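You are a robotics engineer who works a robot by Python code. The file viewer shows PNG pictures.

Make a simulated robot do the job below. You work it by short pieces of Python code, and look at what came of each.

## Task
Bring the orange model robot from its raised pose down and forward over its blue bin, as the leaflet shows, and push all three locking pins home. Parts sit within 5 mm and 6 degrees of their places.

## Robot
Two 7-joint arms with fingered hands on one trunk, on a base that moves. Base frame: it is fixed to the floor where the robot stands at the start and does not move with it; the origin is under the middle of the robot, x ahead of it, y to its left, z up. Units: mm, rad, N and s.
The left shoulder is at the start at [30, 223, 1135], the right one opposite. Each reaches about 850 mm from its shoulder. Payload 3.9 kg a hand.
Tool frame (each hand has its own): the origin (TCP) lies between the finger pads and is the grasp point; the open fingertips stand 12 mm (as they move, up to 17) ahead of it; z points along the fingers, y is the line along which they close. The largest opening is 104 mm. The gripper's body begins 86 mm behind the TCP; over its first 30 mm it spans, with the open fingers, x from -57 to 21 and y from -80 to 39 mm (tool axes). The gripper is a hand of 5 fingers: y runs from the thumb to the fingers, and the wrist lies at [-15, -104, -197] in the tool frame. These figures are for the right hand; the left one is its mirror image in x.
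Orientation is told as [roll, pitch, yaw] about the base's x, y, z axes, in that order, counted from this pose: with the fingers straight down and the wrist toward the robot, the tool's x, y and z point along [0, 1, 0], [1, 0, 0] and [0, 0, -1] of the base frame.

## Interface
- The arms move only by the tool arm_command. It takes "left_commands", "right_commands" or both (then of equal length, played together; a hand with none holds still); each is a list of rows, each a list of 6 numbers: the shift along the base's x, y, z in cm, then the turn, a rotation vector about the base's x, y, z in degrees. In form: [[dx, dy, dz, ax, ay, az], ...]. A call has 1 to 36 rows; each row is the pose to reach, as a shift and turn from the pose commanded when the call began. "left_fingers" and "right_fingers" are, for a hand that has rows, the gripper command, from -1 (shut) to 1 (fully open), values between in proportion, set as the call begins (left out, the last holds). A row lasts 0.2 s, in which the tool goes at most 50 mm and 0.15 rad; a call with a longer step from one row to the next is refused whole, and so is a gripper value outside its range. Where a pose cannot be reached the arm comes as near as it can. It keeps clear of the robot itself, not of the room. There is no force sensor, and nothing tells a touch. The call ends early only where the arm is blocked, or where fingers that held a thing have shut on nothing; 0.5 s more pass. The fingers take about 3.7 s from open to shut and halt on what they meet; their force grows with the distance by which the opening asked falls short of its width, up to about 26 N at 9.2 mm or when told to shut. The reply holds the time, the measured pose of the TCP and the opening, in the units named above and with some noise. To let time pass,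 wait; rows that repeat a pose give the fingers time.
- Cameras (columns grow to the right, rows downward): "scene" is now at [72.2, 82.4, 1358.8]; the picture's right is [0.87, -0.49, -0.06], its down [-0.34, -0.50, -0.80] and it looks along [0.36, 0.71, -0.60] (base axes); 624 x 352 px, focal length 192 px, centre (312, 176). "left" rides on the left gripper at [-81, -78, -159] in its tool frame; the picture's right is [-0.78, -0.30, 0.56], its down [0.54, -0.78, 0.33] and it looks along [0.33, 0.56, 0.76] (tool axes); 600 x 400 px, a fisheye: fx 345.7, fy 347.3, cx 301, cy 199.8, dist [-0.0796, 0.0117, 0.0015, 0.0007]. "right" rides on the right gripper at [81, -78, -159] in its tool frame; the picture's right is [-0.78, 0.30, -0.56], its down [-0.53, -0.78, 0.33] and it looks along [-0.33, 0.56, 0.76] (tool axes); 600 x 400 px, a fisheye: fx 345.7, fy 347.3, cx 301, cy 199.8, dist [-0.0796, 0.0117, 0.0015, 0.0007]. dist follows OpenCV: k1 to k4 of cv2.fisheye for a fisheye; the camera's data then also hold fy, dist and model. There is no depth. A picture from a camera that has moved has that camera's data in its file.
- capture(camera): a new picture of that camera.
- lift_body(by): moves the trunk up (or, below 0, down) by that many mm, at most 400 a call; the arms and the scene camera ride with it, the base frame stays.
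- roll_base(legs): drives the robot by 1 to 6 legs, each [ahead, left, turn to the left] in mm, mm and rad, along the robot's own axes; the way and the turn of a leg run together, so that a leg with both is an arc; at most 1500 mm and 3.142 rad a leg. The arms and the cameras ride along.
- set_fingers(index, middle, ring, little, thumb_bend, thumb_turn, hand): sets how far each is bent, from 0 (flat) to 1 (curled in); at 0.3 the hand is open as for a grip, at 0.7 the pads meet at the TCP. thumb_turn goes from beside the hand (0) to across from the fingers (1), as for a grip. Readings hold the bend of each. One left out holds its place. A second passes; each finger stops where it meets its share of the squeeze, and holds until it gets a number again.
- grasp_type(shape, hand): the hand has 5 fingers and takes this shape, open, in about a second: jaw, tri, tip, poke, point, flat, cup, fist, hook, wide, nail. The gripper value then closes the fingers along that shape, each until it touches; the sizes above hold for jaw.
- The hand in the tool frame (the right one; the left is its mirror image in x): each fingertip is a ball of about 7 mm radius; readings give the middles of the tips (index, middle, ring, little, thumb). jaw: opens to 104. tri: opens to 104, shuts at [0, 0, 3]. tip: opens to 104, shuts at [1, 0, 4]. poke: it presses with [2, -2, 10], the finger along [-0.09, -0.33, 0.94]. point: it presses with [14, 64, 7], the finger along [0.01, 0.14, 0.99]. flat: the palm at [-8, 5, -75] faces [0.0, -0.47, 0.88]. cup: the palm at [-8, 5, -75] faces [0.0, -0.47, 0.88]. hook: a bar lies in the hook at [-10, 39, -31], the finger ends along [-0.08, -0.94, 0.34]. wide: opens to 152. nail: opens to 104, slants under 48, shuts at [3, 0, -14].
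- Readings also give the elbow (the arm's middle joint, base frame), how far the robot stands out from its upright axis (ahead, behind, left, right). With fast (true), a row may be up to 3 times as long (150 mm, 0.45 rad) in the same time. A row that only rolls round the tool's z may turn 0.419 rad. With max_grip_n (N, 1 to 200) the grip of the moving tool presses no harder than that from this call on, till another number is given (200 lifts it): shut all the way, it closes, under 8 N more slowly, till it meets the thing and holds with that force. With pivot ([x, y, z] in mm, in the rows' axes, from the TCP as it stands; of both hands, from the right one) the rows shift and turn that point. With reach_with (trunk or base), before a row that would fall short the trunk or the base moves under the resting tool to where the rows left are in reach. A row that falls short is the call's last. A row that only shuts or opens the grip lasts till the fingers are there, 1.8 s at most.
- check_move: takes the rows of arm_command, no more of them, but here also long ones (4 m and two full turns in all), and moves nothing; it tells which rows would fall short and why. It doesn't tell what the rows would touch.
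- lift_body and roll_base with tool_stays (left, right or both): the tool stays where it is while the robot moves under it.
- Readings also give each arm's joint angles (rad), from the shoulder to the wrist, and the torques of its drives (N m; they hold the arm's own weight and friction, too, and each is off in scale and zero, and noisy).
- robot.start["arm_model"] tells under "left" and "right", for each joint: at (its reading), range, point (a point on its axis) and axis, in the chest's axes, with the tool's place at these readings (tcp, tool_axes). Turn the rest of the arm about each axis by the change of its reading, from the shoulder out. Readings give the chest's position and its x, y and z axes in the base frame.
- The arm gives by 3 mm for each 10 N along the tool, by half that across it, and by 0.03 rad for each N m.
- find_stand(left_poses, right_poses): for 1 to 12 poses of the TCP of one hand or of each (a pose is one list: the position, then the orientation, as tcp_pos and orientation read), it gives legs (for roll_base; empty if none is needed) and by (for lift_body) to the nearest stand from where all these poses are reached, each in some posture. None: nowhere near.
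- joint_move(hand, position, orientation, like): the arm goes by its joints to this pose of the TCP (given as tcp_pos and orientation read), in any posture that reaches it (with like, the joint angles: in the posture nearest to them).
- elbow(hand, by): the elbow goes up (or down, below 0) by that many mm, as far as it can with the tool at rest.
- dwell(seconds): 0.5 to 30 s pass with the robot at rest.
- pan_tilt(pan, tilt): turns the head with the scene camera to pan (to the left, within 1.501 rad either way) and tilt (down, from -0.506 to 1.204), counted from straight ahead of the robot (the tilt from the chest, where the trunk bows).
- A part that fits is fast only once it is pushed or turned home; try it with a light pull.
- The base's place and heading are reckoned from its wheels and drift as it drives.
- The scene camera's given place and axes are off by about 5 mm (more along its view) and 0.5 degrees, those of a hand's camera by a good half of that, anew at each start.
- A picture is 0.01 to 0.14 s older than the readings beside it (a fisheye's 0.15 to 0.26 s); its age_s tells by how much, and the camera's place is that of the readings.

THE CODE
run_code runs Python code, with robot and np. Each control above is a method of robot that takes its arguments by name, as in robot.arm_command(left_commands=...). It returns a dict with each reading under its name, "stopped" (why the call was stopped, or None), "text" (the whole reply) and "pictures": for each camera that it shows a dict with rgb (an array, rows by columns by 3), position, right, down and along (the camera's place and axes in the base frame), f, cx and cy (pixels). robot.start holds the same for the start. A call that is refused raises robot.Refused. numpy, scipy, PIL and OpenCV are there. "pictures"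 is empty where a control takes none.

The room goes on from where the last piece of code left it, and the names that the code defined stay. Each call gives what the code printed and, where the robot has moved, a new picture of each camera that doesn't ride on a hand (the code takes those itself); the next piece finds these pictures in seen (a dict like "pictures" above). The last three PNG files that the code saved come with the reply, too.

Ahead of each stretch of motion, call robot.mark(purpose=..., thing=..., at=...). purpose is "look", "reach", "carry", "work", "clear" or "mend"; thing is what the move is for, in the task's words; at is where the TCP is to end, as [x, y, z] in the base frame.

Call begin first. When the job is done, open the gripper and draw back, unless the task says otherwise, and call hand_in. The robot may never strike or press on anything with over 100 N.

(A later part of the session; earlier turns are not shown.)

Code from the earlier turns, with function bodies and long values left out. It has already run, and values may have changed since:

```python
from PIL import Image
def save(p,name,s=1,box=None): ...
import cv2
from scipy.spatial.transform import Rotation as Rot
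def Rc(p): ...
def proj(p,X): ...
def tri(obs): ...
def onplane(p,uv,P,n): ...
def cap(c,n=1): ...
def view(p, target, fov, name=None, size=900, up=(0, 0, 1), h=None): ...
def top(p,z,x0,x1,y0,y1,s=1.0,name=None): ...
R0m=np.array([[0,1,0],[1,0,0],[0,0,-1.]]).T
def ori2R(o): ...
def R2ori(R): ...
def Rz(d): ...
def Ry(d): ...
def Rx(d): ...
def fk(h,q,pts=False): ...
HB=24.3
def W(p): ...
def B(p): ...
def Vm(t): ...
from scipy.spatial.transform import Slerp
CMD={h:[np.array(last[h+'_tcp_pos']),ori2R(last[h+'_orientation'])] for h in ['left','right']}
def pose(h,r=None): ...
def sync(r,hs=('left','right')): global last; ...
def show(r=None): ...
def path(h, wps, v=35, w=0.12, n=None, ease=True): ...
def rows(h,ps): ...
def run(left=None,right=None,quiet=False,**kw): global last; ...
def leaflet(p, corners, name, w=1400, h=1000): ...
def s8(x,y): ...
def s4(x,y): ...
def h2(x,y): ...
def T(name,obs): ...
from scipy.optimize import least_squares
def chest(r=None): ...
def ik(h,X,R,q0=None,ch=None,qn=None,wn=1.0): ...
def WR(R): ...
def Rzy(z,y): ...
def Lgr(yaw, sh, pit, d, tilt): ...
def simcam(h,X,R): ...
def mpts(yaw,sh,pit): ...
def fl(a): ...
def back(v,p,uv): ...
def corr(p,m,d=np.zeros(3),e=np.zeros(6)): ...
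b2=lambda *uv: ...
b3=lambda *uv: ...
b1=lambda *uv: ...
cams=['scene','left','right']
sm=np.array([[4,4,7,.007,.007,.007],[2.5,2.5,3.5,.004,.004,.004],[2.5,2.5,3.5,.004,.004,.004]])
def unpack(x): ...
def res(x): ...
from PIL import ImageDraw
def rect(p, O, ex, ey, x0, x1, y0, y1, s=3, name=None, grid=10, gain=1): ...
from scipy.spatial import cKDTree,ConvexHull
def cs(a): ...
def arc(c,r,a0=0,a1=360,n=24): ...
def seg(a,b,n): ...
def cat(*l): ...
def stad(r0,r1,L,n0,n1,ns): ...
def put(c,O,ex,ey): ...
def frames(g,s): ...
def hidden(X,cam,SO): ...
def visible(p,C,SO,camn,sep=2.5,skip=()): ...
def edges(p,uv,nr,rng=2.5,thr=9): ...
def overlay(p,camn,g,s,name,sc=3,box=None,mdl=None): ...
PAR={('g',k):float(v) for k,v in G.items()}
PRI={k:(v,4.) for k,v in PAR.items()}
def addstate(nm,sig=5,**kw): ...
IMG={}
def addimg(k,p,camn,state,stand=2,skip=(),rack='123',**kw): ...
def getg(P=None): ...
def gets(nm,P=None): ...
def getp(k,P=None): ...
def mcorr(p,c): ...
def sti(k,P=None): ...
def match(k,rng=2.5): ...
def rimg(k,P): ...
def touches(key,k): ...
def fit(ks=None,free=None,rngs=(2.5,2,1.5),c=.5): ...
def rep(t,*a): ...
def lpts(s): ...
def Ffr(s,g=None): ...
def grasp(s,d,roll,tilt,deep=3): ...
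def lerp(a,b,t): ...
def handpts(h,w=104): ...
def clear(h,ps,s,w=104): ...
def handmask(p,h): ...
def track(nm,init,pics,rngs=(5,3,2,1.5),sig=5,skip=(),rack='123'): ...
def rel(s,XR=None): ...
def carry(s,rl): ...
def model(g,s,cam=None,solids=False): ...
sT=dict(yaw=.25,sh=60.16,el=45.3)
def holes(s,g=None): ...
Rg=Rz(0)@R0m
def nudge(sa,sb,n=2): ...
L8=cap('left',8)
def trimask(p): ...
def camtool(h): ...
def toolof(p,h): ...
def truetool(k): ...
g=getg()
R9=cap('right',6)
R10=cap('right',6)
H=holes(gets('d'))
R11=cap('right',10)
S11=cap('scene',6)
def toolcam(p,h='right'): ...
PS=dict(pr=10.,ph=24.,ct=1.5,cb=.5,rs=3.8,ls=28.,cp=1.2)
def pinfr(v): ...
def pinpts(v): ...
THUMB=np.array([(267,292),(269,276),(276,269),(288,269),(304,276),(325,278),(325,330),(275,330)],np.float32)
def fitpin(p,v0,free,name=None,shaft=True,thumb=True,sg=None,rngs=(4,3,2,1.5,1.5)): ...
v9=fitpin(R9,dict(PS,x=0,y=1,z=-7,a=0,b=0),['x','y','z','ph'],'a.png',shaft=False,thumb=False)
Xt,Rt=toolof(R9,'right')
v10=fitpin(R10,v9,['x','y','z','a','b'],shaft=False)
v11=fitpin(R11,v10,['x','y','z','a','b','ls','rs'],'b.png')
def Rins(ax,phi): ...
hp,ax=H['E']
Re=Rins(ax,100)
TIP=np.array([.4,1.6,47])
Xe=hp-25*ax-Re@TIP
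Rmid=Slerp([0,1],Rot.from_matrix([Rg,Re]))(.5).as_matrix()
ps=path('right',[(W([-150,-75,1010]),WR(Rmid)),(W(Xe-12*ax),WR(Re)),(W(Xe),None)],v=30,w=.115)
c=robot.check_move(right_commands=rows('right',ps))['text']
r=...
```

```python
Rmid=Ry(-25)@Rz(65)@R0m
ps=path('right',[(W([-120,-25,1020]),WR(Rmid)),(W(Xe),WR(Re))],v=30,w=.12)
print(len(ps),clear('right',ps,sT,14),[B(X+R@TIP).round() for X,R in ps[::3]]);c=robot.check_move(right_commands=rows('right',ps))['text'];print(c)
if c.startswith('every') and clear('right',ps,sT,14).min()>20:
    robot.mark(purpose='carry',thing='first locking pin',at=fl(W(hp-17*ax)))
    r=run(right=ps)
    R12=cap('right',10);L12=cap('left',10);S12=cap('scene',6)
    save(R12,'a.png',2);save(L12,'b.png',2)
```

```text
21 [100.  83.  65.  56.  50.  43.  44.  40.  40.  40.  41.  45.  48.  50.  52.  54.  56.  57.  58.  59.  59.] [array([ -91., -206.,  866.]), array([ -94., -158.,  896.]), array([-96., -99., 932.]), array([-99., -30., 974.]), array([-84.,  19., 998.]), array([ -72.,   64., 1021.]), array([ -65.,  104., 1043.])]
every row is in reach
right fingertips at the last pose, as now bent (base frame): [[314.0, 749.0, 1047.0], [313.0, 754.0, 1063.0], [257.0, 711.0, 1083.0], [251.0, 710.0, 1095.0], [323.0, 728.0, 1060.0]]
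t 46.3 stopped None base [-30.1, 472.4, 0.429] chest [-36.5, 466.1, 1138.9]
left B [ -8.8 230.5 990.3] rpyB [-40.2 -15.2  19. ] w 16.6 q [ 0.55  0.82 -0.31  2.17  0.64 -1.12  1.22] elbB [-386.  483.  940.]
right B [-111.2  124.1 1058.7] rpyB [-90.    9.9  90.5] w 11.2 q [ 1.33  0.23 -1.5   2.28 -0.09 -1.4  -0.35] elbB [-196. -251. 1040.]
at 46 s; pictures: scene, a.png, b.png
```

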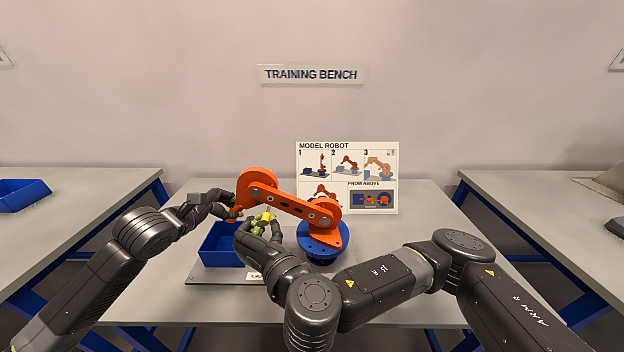

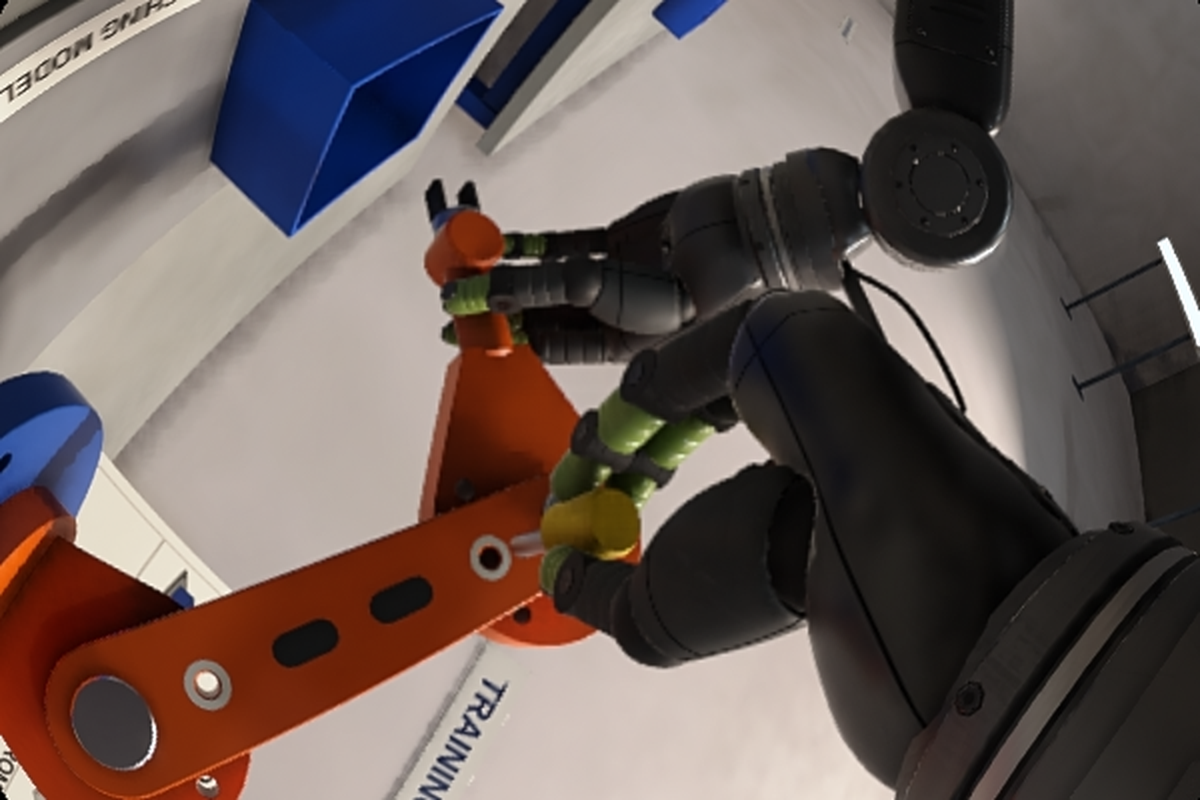

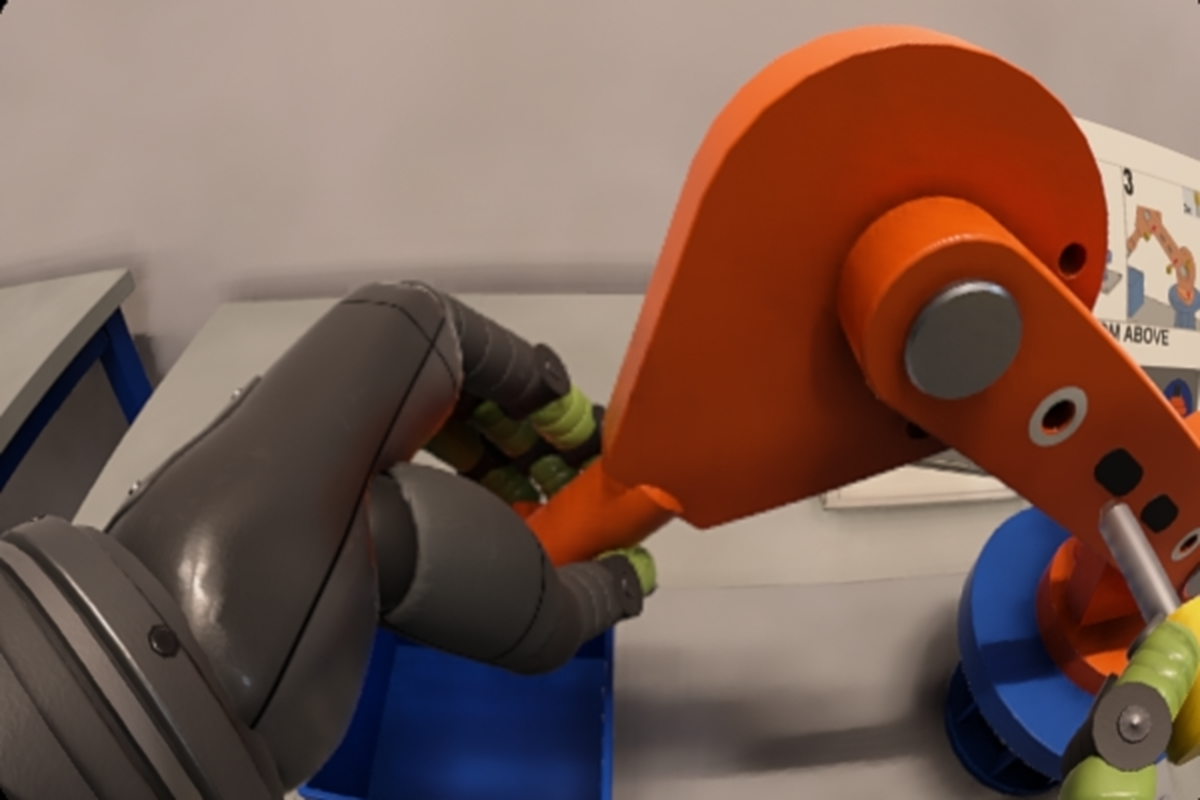

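```python
def addmask(p,*polys,sc=2):
    m=p.get('mask',np.zeros(p['rgb'].shape[:2],np.uint8)).copy()
    for P in polys: cv2.fillPoly(m,[(np.array(P)/sc).astype(np.int32)],1)
    p['mask']=m;return p
RH=[(1200,520),(1090,510),(840,275),(760,280),(620,350),(545,470),(535,525),(507,535),(507,562),(535,565),(535,600),(640,675),(810,650),(860,760),(900,800),(1200,800)]
addmask(R12,RH,[(430,265),(500,225),(850,140),(850,370),(430,360)]);handmask(L12,'left');addmask(L12,[(1092,510),(1125,492),(1200,600),(1200,800),(1050,800),(1100,670),(1135,620)])
addmask(S12,[(232,235),(250,208),(285,208),(300,260),(440,220),(624,300),(624,352),(230,352)],[(170,185),(236,185),(245,222),(170,240)],sc=1)
s5=track('e',gets('d'),{'L12':(L12,'left'),'S12':(S12,'scene'),'R12':(R12,'right')},skip=('wr*','rod*'),rack='');rep('e','R12','L12')
fit(rngs=(2,1.5));rep('g');rep('s','s','d','e');rep('m');rep('e','R12','L12')
overlay(getp('R12'),'right',getg(),dict(gets('e'),rack=''),'a.png',4,(0,160,330,400))
save(L12,'b.png',6,(490,170,600,340));save(R12,'c.png',16,(80,320,130,400))
```

```text
{'L12': (241, 0.19), 'S12': (274, 0.16), 'R12': (167, 0.54)}
e.yaw=0.22(0.09), e.sh=60.95(0.06), e.el=46.45(0.13)
L12.0=0.02(0.35), L12.1=0.12(0.45), L12.2=-0.19(0.45), L12.3=-0.22(0.58), L12.4=0.06(0.66), L12.5=-0.40(0.61), R12.0=-0.48(0.58), R12.1=-1.64(0.57), R12.2=-0.86(0.49), R12.3=-1.25(0.59), R12.4=0.35(0.68), R12.5=-1.27(0.62)
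{'S0': (0, 0.0), 'L0': (191, 0.24), 'R0': (78, 0.21), 'S1': (423, 0.18), 'L1': (93, 0.16), 'R1': (342, 0.21), 'L2': (548, 0.22), 'R2': (259, 0.2), 'S3': (465, 0.21), 'L3': (512, 0.22), 'R3': (251, 0.23), 'L4': (372, 0.26), 'L5': (343, 0.24), 'S5': (442, 0.18), 'L6': (461, 0.25), 'S6': (481, 0.21), 'R6': (267, 0.21), 'L7': (314, 0.21), 'S7': (470, 0.18), 'R7': (298, 0.22), 'L8': (316, 0.17), 'S8': (429, 0.16), 'R8': (154, 0.36), 'L12': (244, 0.18), 'S12': (276, 0.16), 'R12': (173, 0.46)}
cu=-10.77(0.44), cv=-9.79(0.43), zb=903.55(0.58), Rb=81.74(0.13), tb=17.33(0.16), rh=67.01(0.13), a1=180.16(0.14), a2=215.19(0.17), rho=4.07(0.04), zt=920.54(0.57), at=215.05(0.10), Rt=46.15(0.11), rt=13.16(0.10), zs=978.37(0.56), Lu=200.20(0.33), rp=39.98(0.09), nd1=7.57(0.13), nd0=-12.42(0.14), na1=26.63(0.13), ra0=26.68(0.13), ra1=20.24(0.06), Rd=51.37(0.10), rcS=15.87(0.16), rcE=12.97(0.05), nc=29.19(0.16), rr=8.58(0.04), eh1=45.93(0.81), eh2=90.72(0.16), shh=60.05(0.86), lp=84.74(3.61), wp=16.54(1.72), rrod=11.88(0.17), lw=142.62(0.67), rw=15.23(0.24), nw=12.42(0.64), nrod=-1.75(0.62), pu0=-122.00(4.00), pu1=96.00(4.00), pv0=-120.00(4.00), pv1=388.00(4.00), pz=809.50(0.74), pa=0.01(0.17), bu0=-71.21(0.90), bu1=47.06(1.00), bv0=230.20(0.59), bv1=349.66(0.79), bz=888.67(0.64), tu=-222.00(4.00), tz=802.00(4.00), p1u=-90.52(0.51), p1v=-220.66(0.52), p2u=-90.42(0.55), p2v=-270.87(0.58), p3u=-90.32(0.60), p3v=-321.18(0.65), pzt=857.16(0.71), pr=9.87(0.04), ph=22.82(0.22), rho2=4.89(0.05), a0=144.94(0.20), sh0=-0.96(0.64), eh0=0.32(0.76)
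s.yaw=-70.08(0.12), s.sh=0.03(0.07), s.el=0.14(0.08), d.yaw=0.22(0.11), d.sh=60.50(0.09), d.el=45.52(0.16), e.yaw=0.24(0.11), e.sh=60.94(0.07), e.el=46.45(0.15)
scene.0=0.56(0.19), scene.1=0.24(0.26), scene.2=-0.76(0.14), scene.3=0.26(0.26), scene.4=-0.43(0.20), scene.5=0.44(0.17), left.0=0.72(0.24), left.1=-0.75(0.22), left.2=0.48(0.19), left.3=2.25(0.23), left.4=0.62(0.30), left.5=0.60(0.28), right.0=0.04(0.25), right.1=-0.46(0.23), right.2=-0.84(0.18), right.3=0.86(0.33), right.4=-0.32(0.31), right.5=-0.55(0.31)
L12.0=0.29(0.58), L12.1=-0.02(0.60), L12.2=-0.27(0.59), L12.3=-0.23(0.64), L12.4=0.00(0.73), L12.5=-0.23(0.68), R12.0=0.10(0.81), R12.1=-0.59(0.82), R12.2=-0.45(0.79), R12.3=-0.54(0.76), R12.4=0.13(0.81), R12.5=-0.91(0.77)
at 46 s; pictures: a.png, b.png, c.png
```

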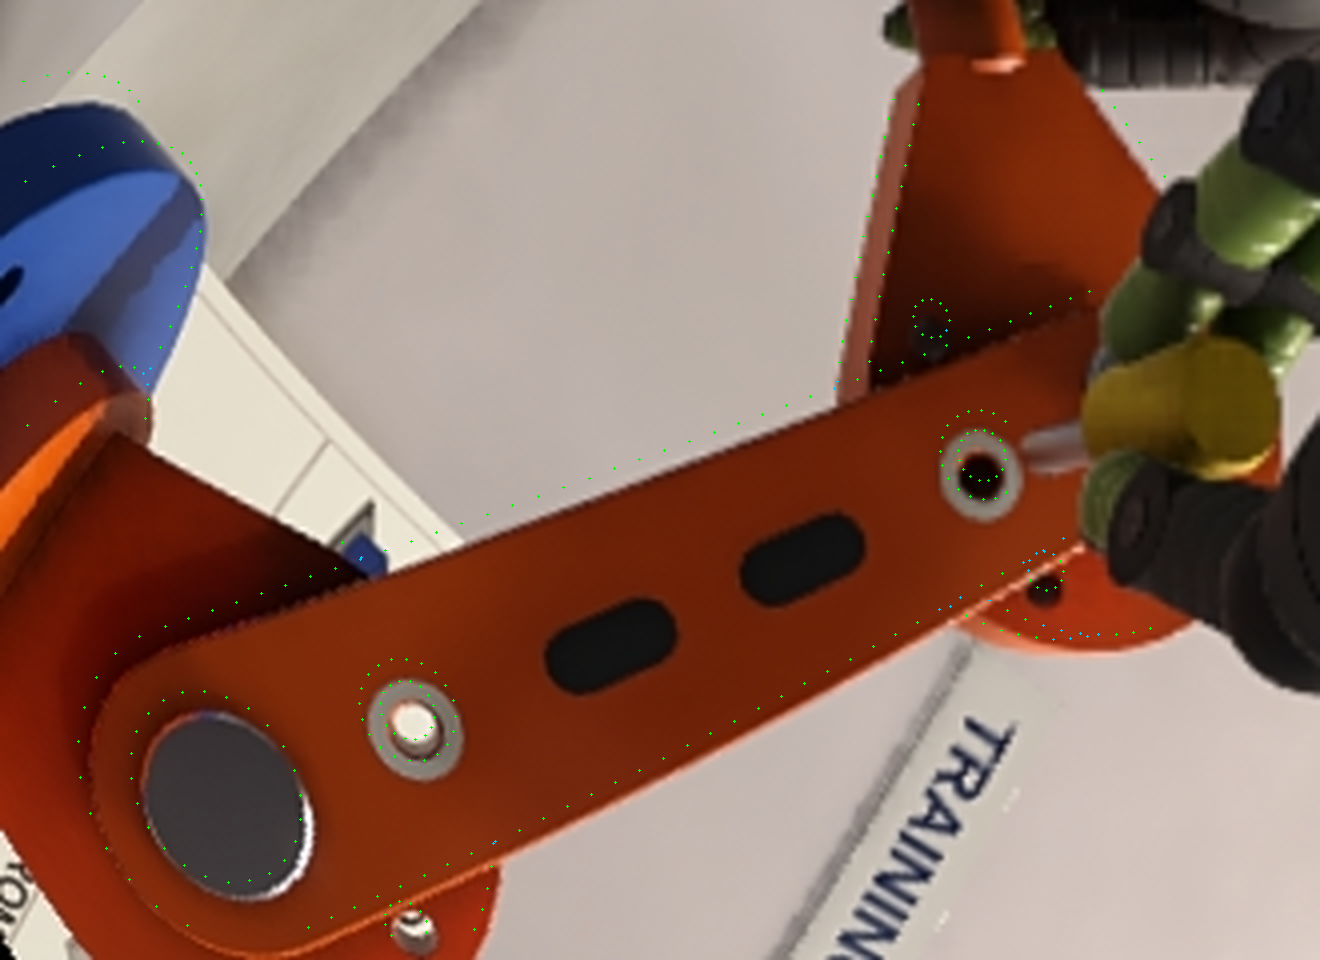

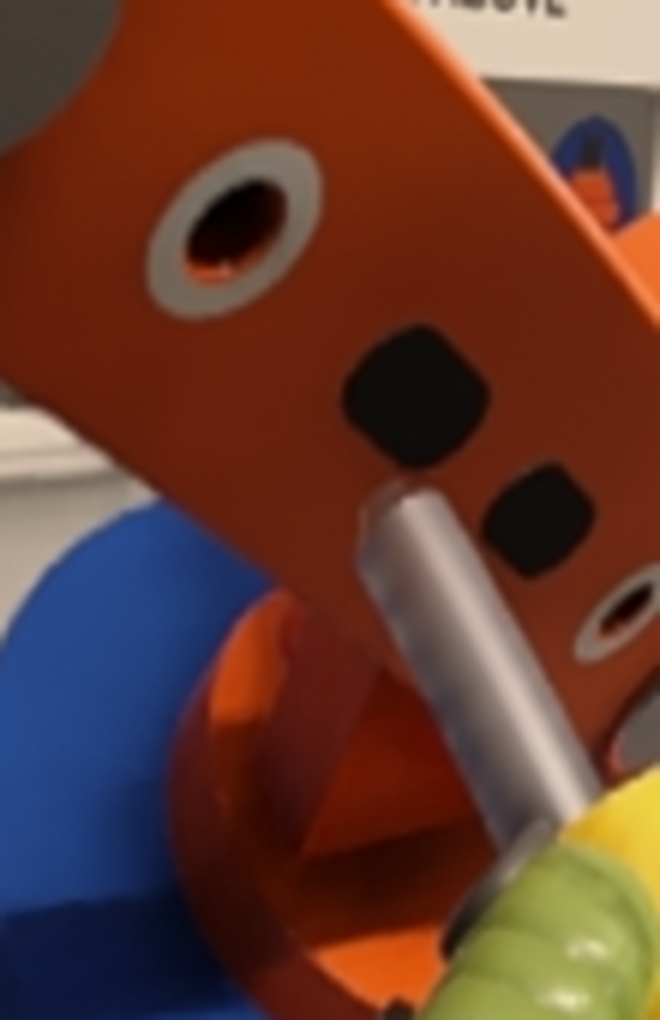

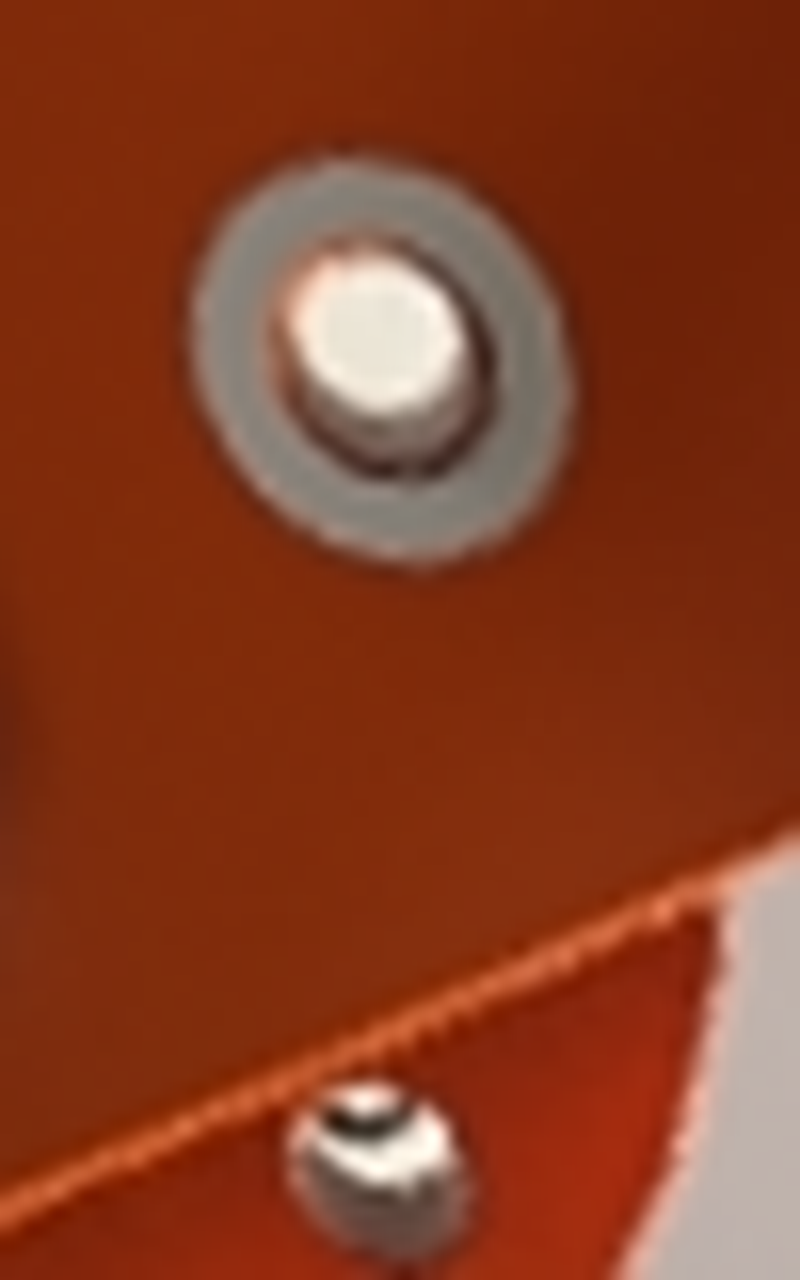

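```python
def seed(k,pts,sig=1.5):
    keys=[('e',k,j) for j in range(6)]
    def f(x):
        for a,b in zip(keys,x): PAR[a]=b
        p=getp(k);return np.r_[np.ravel([(proj(p,W(X))-uv)/.5 for X,uv in pts]),x]
    x=least_squares(f,np.zeros(6)).x;f(x)
    for a in keys: PRI[a]=(0,sig)
    return x
He=holes(gets('e'));g=getg()
print(seed('R12',[(He['S'][0],h2(207.5,685)),(He['E'][0],h2(490,557.5)),(frames(g,gets('e'))[1]-[29,0,0],h2(113,723))]))
IMG['R12']['skip']=('wr*','rod*','sh0','eh0')
fit(['L12','S12','R12'],lambda k:k[0] in 'se',(3,2,1.5));rep('s','e');rep('e','R12','L12')
fit(rngs=(2,1.5,1.5));rep('g');rep('s','s','d','e');rep('m');rep('e','R12','L12','R8')
overlay(getp('R12'),'right',getg(),dict(gets('e'),rack=''),'a.png',3,(0,0,330,400))
im=np.concatenate([L8['rgb'][60:340,400:600],L12['rgb'][60:340,400:600]],1);Image.fromarray(im).resize((1600,1120),Image.LANCZOS).save('b.png')
```

```text
[-0.404 -4.453 -1.193 -2.094  0.068 -1.75 ]
{'L12': (244, 0.19), 'S12': (276, 0.17), 'R12': (321, 0.47)}
e.yaw=0.18(0.08), e.sh=60.84(0.05), e.el=46.37(0.12)
L12.0=0.44(0.34), L12.1=-0.62(0.41), L12.2=-0.34(0.43), L12.3=-0.17(0.57), L12.4=0.02(0.65), L12.5=-0.89(0.57), R12.0=1.15(0.58), R12.1=-5.92(0.69), R12.2=-2.47(0.45), R12.3=0.35(0.76), R12.4=-0.65(0.78), R12.5=-3.95(0.73)
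{'S0': (0, 0.0), 'L0': (193, 0.25), 'R0': (78, 0.21), 'S1': (424, 0.17), 'L1': (93, 0.21), 'R1': (341, 0.21), 'L2': (546, 0.23), 'R2': (259, 0.2), 'S3': (466, 0.2), 'L3': (511, 0.22), 'R3': (249, 0.22), 'L4': (374, 0.27), 'L5': (343, 0.25), 'S5': (442, 0.17), 'L6': (460, 0.25), 'S6': (481, 0.23), 'R6': (266, 0.22), 'L7': (314, 0.22), 'S7': (469, 0.19), 'R7': (298, 0.23), 'L8': (315, 0.17), 'S8': (427, 0.16), 'R8': (154, 0.35), 'L12': (242, 0.19), 'S12': (274, 0.16), 'R12': (321, 0.35)}
cu=-10.84(0.45), cv=-9.67(0.45), zb=905.02(0.66), Rb=81.56(0.14), tb=17.29(0.15), rh=66.88(0.13), a1=180.21(0.14), a2=215.22(0.17), rho=4.08(0.04), zt=921.96(0.65), at=215.07(0.10), Rt=46.04(0.11), rt=13.13(0.10), zs=979.71(0.63), Lu=199.69(0.34), rp=39.91(0.09), nd1=7.60(0.13), nd0=-12.33(0.13), na1=26.62(0.13), ra0=26.78(0.10), ra1=20.20(0.06), Rd=51.31(0.10), rcS=16.00(0.10), rcE=12.95(0.05), nc=29.20(0.15), rr=8.56(0.04), eh1=45.99(0.81), eh2=90.74(0.16), shh=60.15(0.89), lp=84.71(3.61), wp=16.49(1.72), rrod=11.87(0.17), lw=142.30(0.67), rw=15.23(0.24), nw=12.49(0.62), nrod=-1.71(0.62), pu0=-122.00(4.00), pu1=96.00(4.00), pv0=-120.00(4.00), pv1=388.00(4.00), pz=810.83(0.82), pa=0.03(0.18), bu0=-71.19(0.93), bu1=47.48(1.02), bv0=229.76(0.62), bv1=349.69(0.82), bz=888.95(0.72), tu=-222.00(4.00), tz=802.00(4.00), p1u=-90.26(0.53), p1v=-220.24(0.54), p2u=-90.09(0.56), p2v=-270.38(0.60), p3u=-89.92(0.61), p3v=-320.59(0.67), pzt=858.82(0.78), pr=9.86(0.04), ph=22.78(0.22), rho2=4.87(0.05), a0=145.02(0.20), sh0=0.00(2.00), eh0=0.30(0.76)
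s.yaw=-70.03(0.12), s.sh=0.03(0.07), s.el=0.17(0.08), d.yaw=0.22(0.11), d.sh=60.57(0.09), d.el=45.55(0.16), e.yaw=0.20(0.11), e.sh=60.98(0.07), e.el=46.39(0.14)
scene.0=0.64(0.19), scene.1=-0.04(0.27), scene.2=-0.70(0.15), scene.3=0.35(0.26), scene.4=-0.32(0.21), scene.5=0.57(0.17), left.0=0.78(0.24), left.1=-0.98(0.23), left.2=0.36(0.21), left.3=2.23(0.23), left.4=0.73(0.31), left.5=0.80(0.27), right.0=0.35(0.25), right.1=-1.02(0.25), right.2=-1.01(0.19), right.3=1.13(0.34), right.4=-0.29(0.31), right.5=-0.28(0.32)
R8.0=-1.05(0.67), R8.1=0.74(0.69), R8.2=-0.42(0.66), R8.3=-0.28(0.76), R8.4=-0.07(0.80), R8.5=2.43(0.64), L12.0=0.59(0.58), L12.1=-0.29(0.58), L12.2=-0.28(0.58), L12.3=-0.18(0.64), L12.4=-0.27(0.72), L12.5=-0.29(0.66), R12.0=0.86(1.01), R12.1=-3.81(1.08), R12.2=-1.16(0.99), R12.3=-0.03(0.92), R12.4=-0.34(0.97), R12.5=-2.06(0.94)
at 46 s; pictures: a.png, b.png
```

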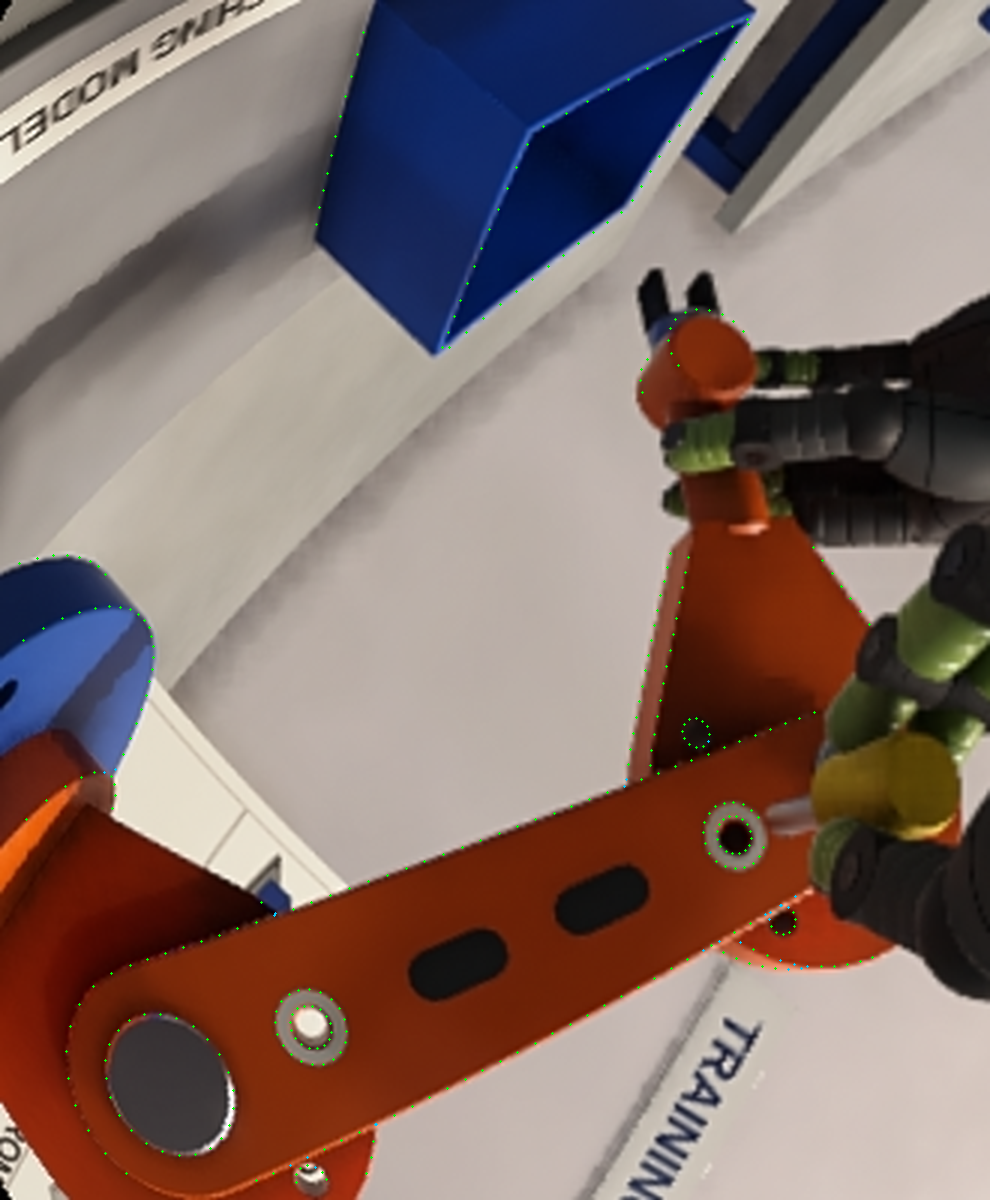

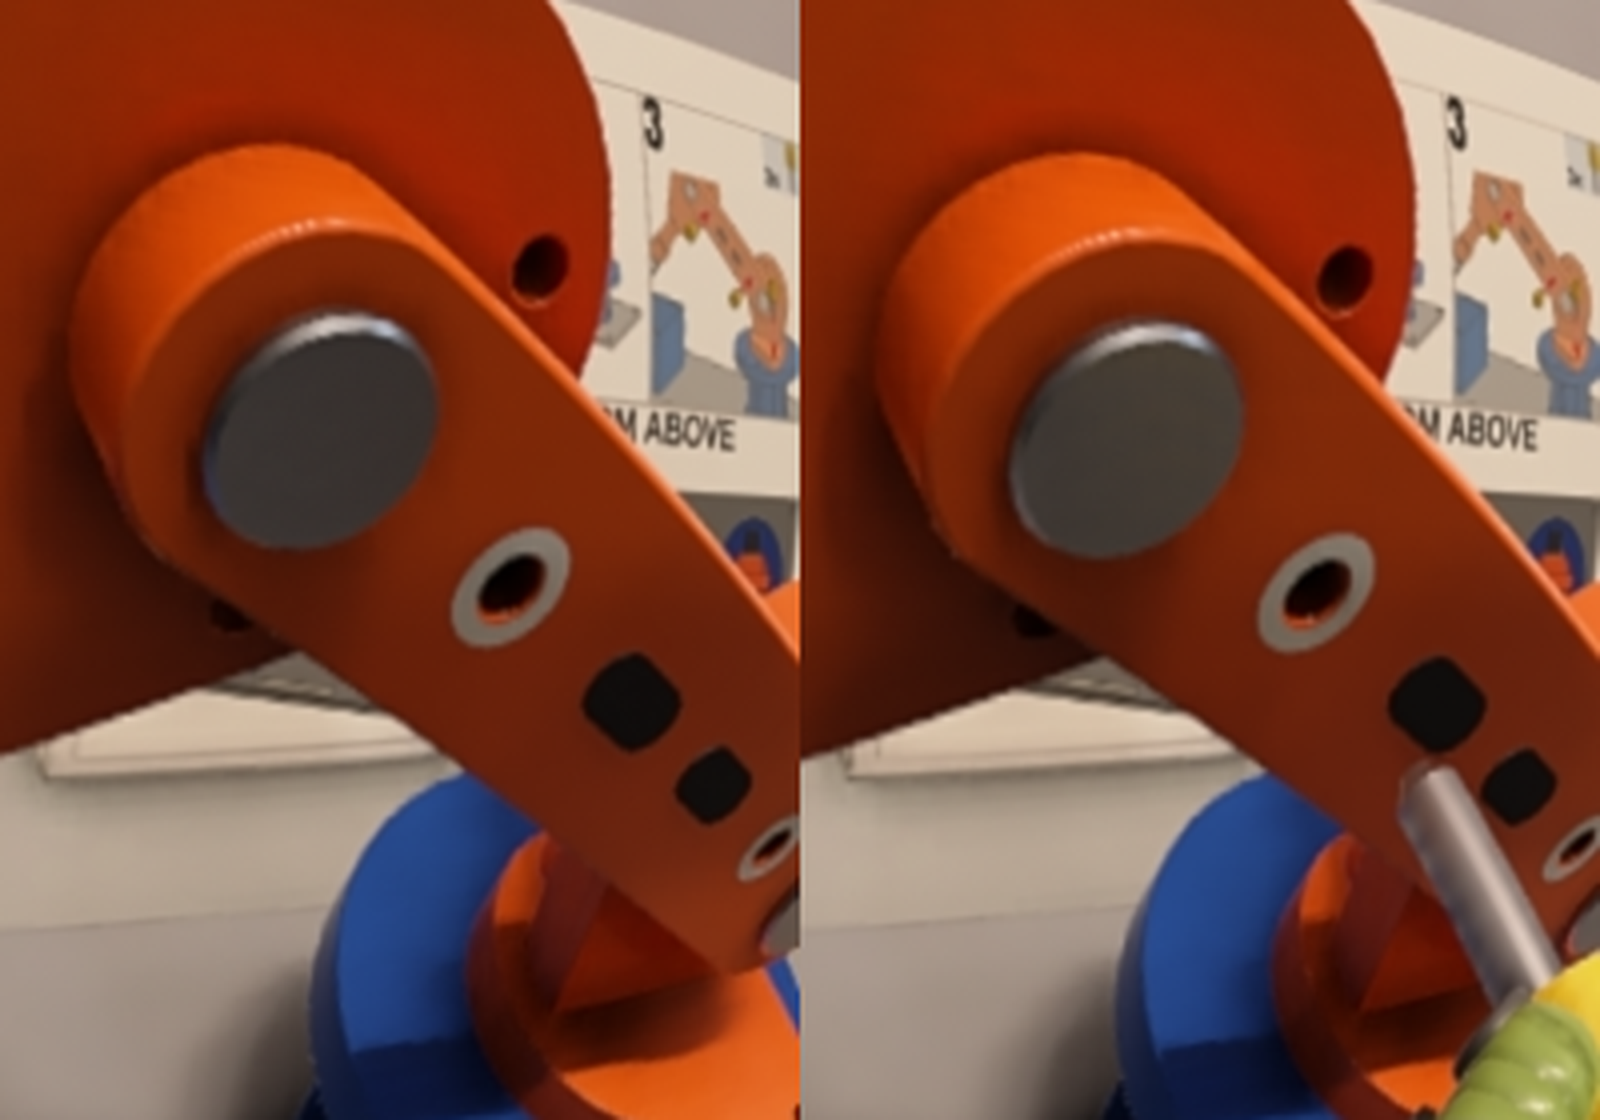

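```python
def tooltrue(k):
    p=getp(k);q=toolcam(p,IMG[k]['cam']);R=Rc(p).T@Rc(q);return p['position']-R@q['position'],R
def intool(p,X,R):
    q=dict(p);q['position']=R.T@(p['position']-X);q['right'],q['down'],q['along']=Rc(p)@R;return q
def fitpin2(views,v0,free,name=None,sg=None,rngs=(4,3,2,1.5,1.5),prior=None):
    # views: (camera in tool frame, parts, exclusion polygons)
    v=dict(v0);prior=prior or v0;sgs=dict(x=2,y=2,z=1.5,a=4,b=4,pr=.3,ph=1,ls=6,rs=1,cp=1,cl=2);sgs.update(sg or {})
    for rng in rngs:
        Pp=pinpts(v);M=[]
        for q,parts,ex in views:
            sel=[];Hh,Ww=q['rgb'].shape[:2]
            for b,P in enumerate(Pp):
                uv=proj(q,P);hv=ConvexHull(uv).vertices
                if b==0: hh=uv[hv].astype(np.float32)
                if b not in parts: continue
                for i,j in zip(hv,np.roll(hv,-1)):
                    d=uv[j]-uv[i];L=np.linalg.norm(d);n=max(1,int(L/1.5))
                    for t in (np.arange(n)+.5)/n:
                        u=proj(q,P[i]+t*(P[j]-P[i]))
                        if not(3<u[0]<Ww-4 and 3<u[1]<Hh-4): continue
                        if any(cv2.pointPolygonTest(np.array(e,np.float32),tuple(map(float,u)),True)>-1 for e in ex): continue
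                        if b==1 and cv2.pointPolygonTest(hh,tuple(map(float,u)),True)>-2.5: continue
                        sel.append((i+b*len(Pp[0]),j+b*len(Pp[0]),t,*u,d[1]/L,-d[0]/L,min(1,np.sqrt(L/1.5))))
            s_=np.array(sel);off,w=edges(q,s_[:,3:5],s_[:,5:7],rng,6);M.append((q,s_,s_[:,3:5]+off[:,None]*s_[:,5:7],w*s_[:,7]))
        def uvs(vv):
            A=np.concatenate(pinpts(vv));return [proj(q,A[s_[:,0].astype(int)]*(1-s_[:,2:3])+A[s_[:,1].astype(int)]*s_[:,2:3]) for q,s_,_,_ in M]
        def f(x):
            U=uvs(dict(v,**dict(zip(free,x))))
            return np.concatenate([((u-tg)*s_[:,5:7]).sum(1)*w/.6 for u,(q,s_,tg,w) in zip(U,M)]+[[(x[i]-prior[k])/sgs[k] for i,k in enumerate(free)]])
        so=least_squares(f,[v[k] for k in free],loss='soft_l1',f_scale=.7);v.update(zip(free,so.x))
    sd_=np.sqrt(np.diag(np.linalg.inv(so.jac.T@so.jac)))
    print(' '.join('%s=%.2f(%.2f)'%(k,v[k],e) for k,e in zip(free,sd_)),'tip',pintip(v).round(2),'res',np.median(np.abs(so.fun)).round(2))
    if name:
        out=Image.new('RGB',(770*len(M),770))
        for i,(u,(q,_,_,_)) in enumerate(zip(uvs(v),M)):
            c=((u.min(0)+u.max(0))/2).astype(int)-55;im=Image.fromarray(q['rgb']).crop((*c,*(c+110))).resize((770,770),Image.LANCZOS);D=ImageDraw.Draw(im)
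            for a_,b_ in (u+.5-c)*7: D.ellipse([a_-1.2,b_-1.2,a_+1.2,b_+1.2],fill=(0,255,255))
            out.paste(im,(770*i,0))
        out.save(name)
    return v
def pintip(v): T_,a,_,_=pinfr(v);return T_+a*(v['ph']+v['ls'])
def pinpts(v):
    T_,a,e1,e2=pinfr(v);c=cs(np.arange(48)*7.5)@np.array([e1,e2]);ring=lambda z,r_:T_+z*a+r_*c;L=v['ph']+v['ls']
    return [np.r_[ring(0,v['pr']-v['ct']),ring(v['ct'],v['pr']),ring(v['ph']-v['cb'],v['pr']),ring(v['ph'],v['pr']-v['cb'])],np.r_[ring(v['ph'],v['rs']),ring(L-v['cl'],v['rs']),ring(L,v['rs']-v['cp'])]]
Xt,Rt=tooltrue('R12');qR=toolcam(R12);qL=intool(getp('L12'),Xt,Rt)
c6=lambda x,y:(490+(x+.5)/6-.5,170+(y+.5)/6-.5)
v=fitpin2([(qR,(0,1),[THUMB])],dict(v11,cl=2,ls=30,z=-7),['x','y','z','a','b','pr'])
tp,e=tri([(qR,proj(qR,pintip(v))),(qL,c6(391,505))]);print(tp,e)
v1=dict(v);d=tp-pintip(v);v1['x']+=d[0];v1['y']+=d[1];v1['z']+=d[2]
v12=fitpin2([(qR,(0,1),[THUMB]),(qL,(0,1),[[c6(480,850),c6(560,810),c6(660,880),(620,400),(520,400)]])],v1,['x','y','z','a','b','ls','rs','pr','ph','cp'],'a.png',prior=v)
def pinerr(v,k,hole):
    Xt,Rt=tooltrue(k);tip=B(Xt+Rt@pintip(v));a=Rz(-HB)@Rt@pinfr(v)[1];hp,ax=hole
    print('tip-hole',(tip-hp).round(2),'axis err deg',np.degrees(a-ax).round(2),'tcp true-cmd',(B(Xt)-B(CMD['right'][0])).round(1));return tip,a
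pinerr(v12,'R12',holes(gets('e'))['E']);
```

```text
x=-2.79(1.32) y=2.69(1.19) z=-9.35(2.26) a=5.53(0.67) b=-2.00(0.60) pr=10.27(0.24) tip [ 2.38  0.82 44.04] res 0.38
[ 1.635  1.717 46.166] [array([-0. , -0.2]), array([ 0.2, -0.2])]
x=-2.67(0.29) y=4.08(0.30) z=-9.22(0.50) a=4.88(0.46) b=-2.01(0.44) ls=29.22(0.35) rs=4.08(0.04) pr=9.44(0.12) ph=25.60(0.55) cp=3.10(0.54) tip [ 1.99  2.17 45.36] res 0.23
tip-hole [-27.32  -2.19  -2.4 ] axis err deg [-0.25 -2.47 -4.84] tcp true-cmd [-0.6 -2.1  0.4]
at 46 s; pictures: a.png
```

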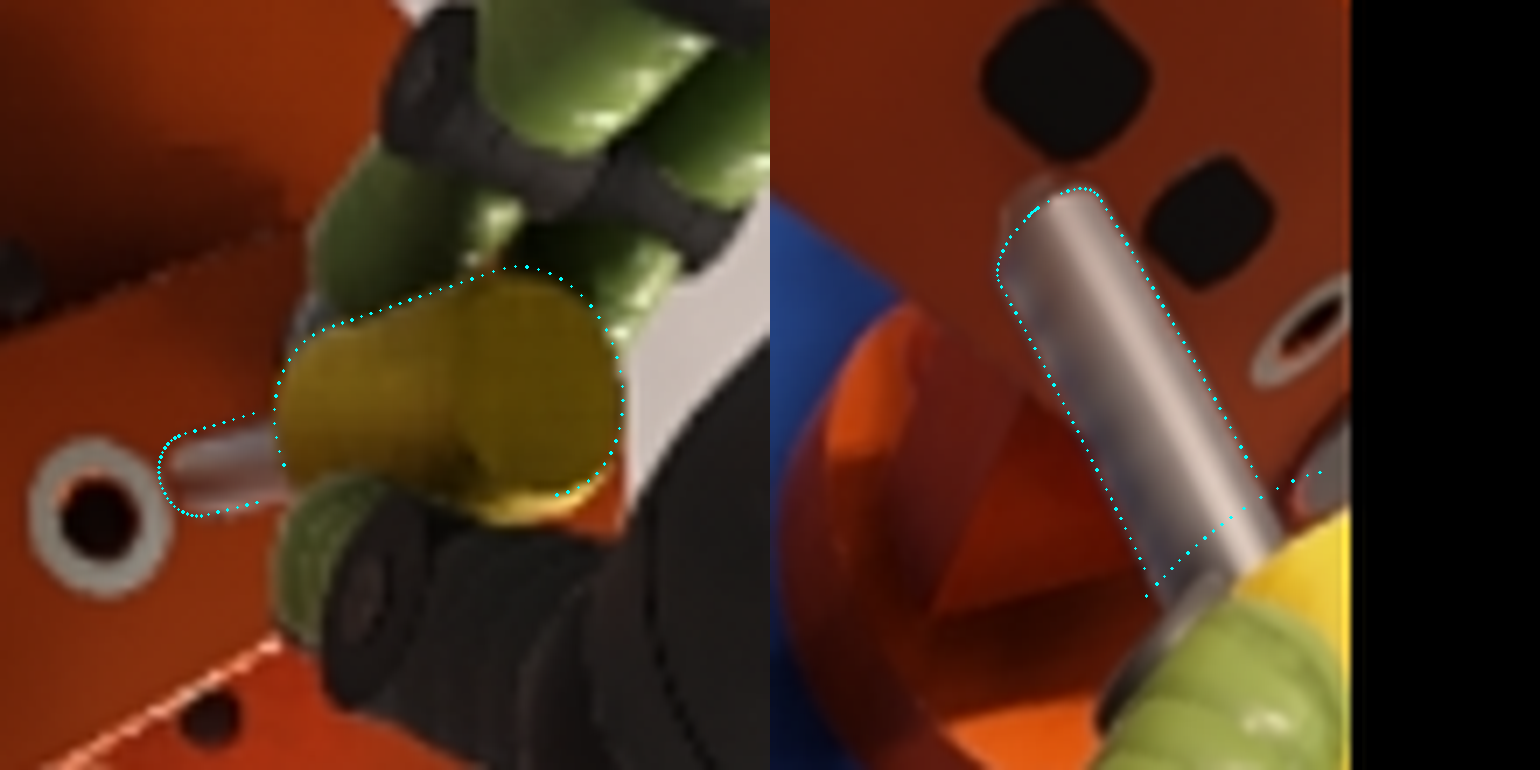

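```python
v1=dict(v12,ls=34.5,ph=24,z=-11.7,cp=1.3,cl=2,pr=9.7,x=-1.2,y=2,a=3,b=0)
v12=fitpin2([(qR,(0,1),[THUMB]),(qL,(0,1),[[c6(430,950),c6(500,830),c6(560,810),c6(660,880),(620,400),(520,400)]])],v1,['x','y','z','a','b','ls','rs','pr','ph'],'a.png',rngs=(2,1.5,1.5,1),sg=dict(ls=1))
pinerr(v12,'R12',holes(gets('e'))['E']);
Xt,Rt=tooltrue('R12');qS=intool(getp('S12'),Xt,Rt)
im=Image.fromarray(S12['rgb']).crop((240,185,300,245)).resize((900,900),Image.LANCZOS);D=ImageDraw.Draw(im)
for P in pinpts(v12):
    uv=proj(qS,P);D.polygon([tuple(a) for a in (uv[ConvexHull(uv).vertices]+.5-[240,185])*15],outline=(0,255,255))
im.save('b.png')
```

```text
x=0.07(0.96) y=1.43(0.96) z=-13.21(1.49) a=1.66(1.07) b=0.98(0.99) ls=33.40(1.32) rs=4.12(0.04) pr=9.26(0.14) ph=25.80(0.67) tip [ 1.79  2.45 45.96] res 0.18
tip-hole [-26.72  -1.88  -2.25] axis err deg [-0.05  1.   -2.17] tcp true-cmd [-0.6 -2.1  0.4]
at 46 s; pictures: a.png, b.png
```

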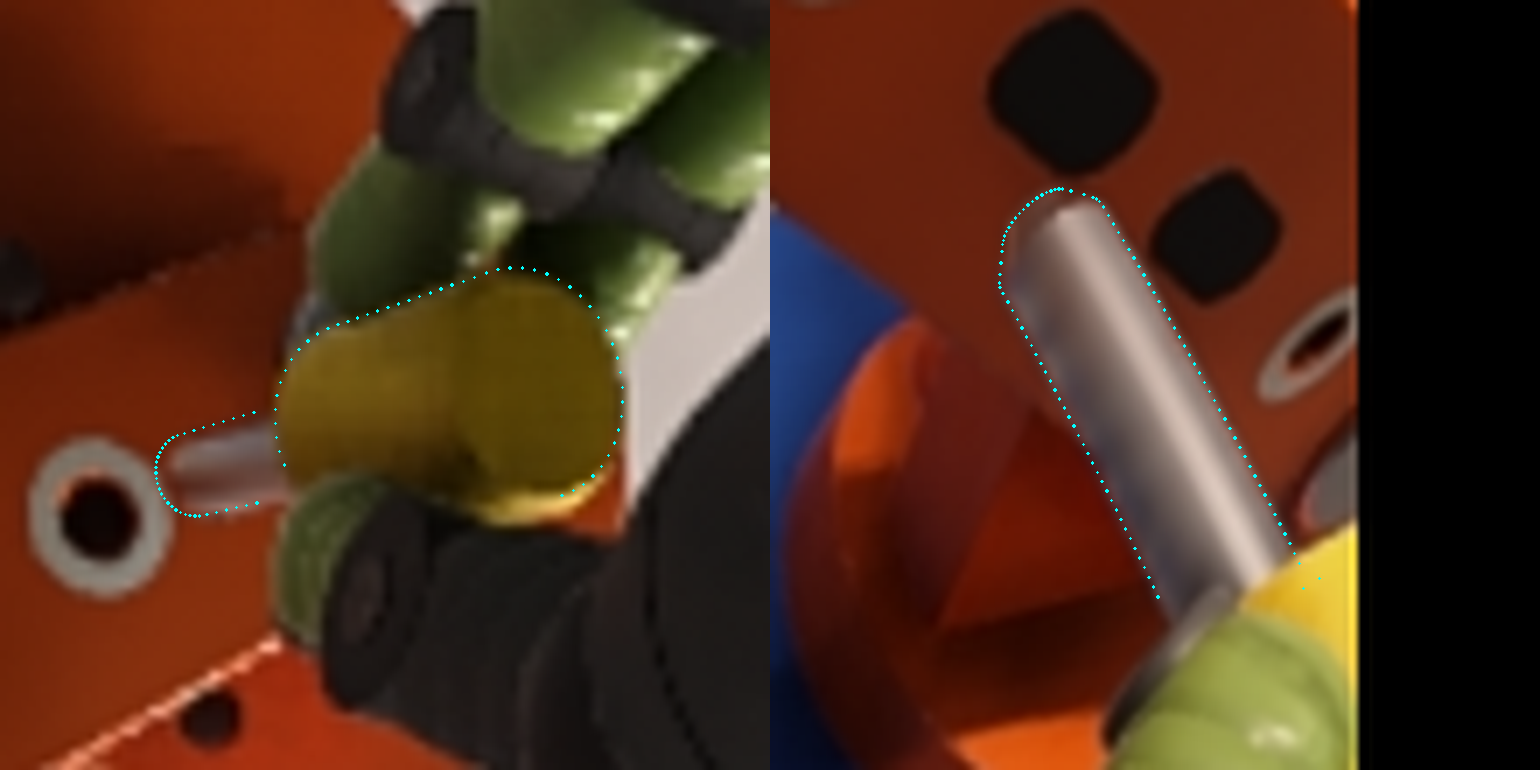

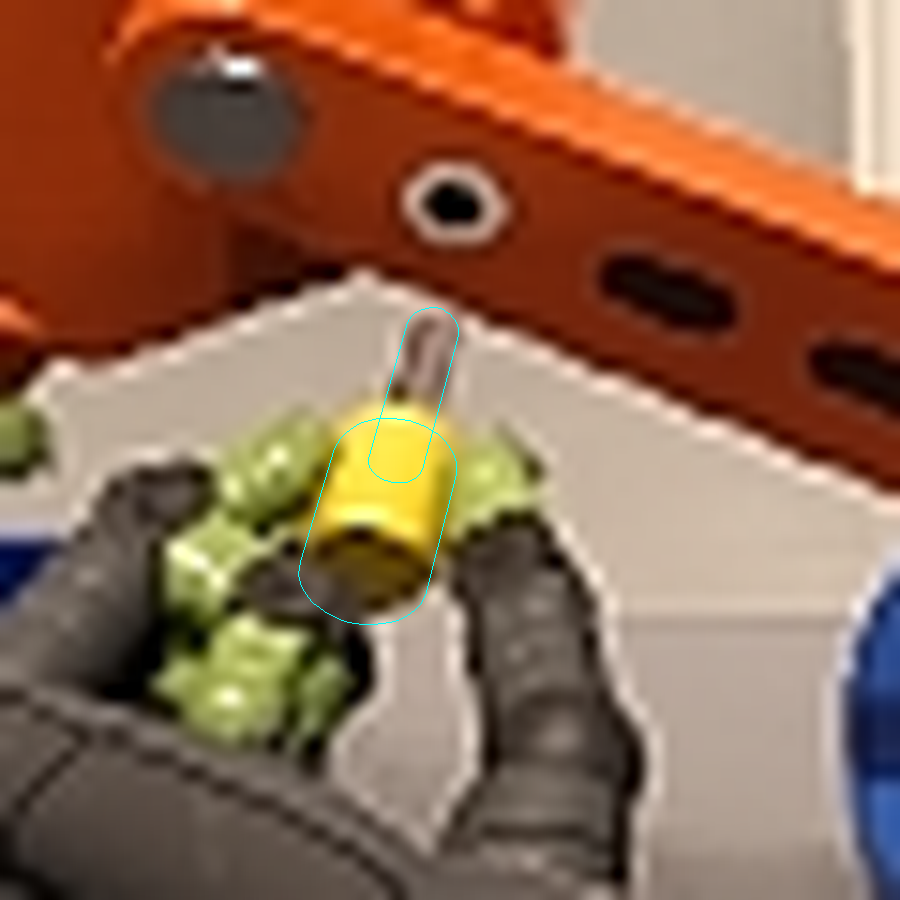

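```python
THUMB=np.array([(267,292),(270,279),(277,273),(288,273),(297,279),(297,286),(325,286),(325,330),(275,330)],np.float32)
exL=[[c6(430,950),c6(500,830),c6(560,810),c6(575,845),c6(660,880),(620,400),(520,400)]]
for z0,ls0 in ((-10.5,32.5),(-8.5,30.5)):
    v1=dict(v12,ls=ls0,ph=24,z=z0,pr=10,cb=1.2,x=-1.5-(z0+10.5)*.5,y=1.3+(z0+10.5)*.5,a=3.3,b=0.8)
    v=fitpin2([(qR,(0,1),[THUMB]),(qL,(0,1),exL),(qS,(0,1),[])],v1,['x','y','z','a','b','ls','rs','pr','ph'],'a.png' if z0<-10 else 'b.png',rngs=(1.5,1.5,1,1),sg=dict(ls=2))
    pinerr(v,'R12',holes(gets('e'))['E'])
    if z0<-10: va=v
```

```text
x=-1.16(0.21) y=1.49(0.23) z=-11.72(0.40) a=3.30(0.36) b=0.91(0.33) ls=31.99(0.29) rs=4.11(0.05) pr=9.85(0.11) ph=25.67(0.50) tip [ 2.15  2.41 45.84] res 0.38
tip-hole [-26.85  -1.98  -2.6 ] axis err deg [-0.13  0.65 -3.77] tcp true-cmd [-0.6 -2.1  0.4]
x=-1.18(0.21) y=1.51(0.23) z=-11.70(0.41) a=3.32(0.36) b=0.88(0.33) ls=31.97(0.29) rs=4.11(0.05) pr=9.85(0.11) ph=25.65(0.51) tip [ 2.16  2.4  45.81] res 0.38
tip-hole [-26.87  -1.99  -2.61] axis err deg [-0.13  0.62 -3.79] tcp true-cmd [-0.6 -2.1  0.4]
at 46 s; pictures: none, as the robot has not moved
```

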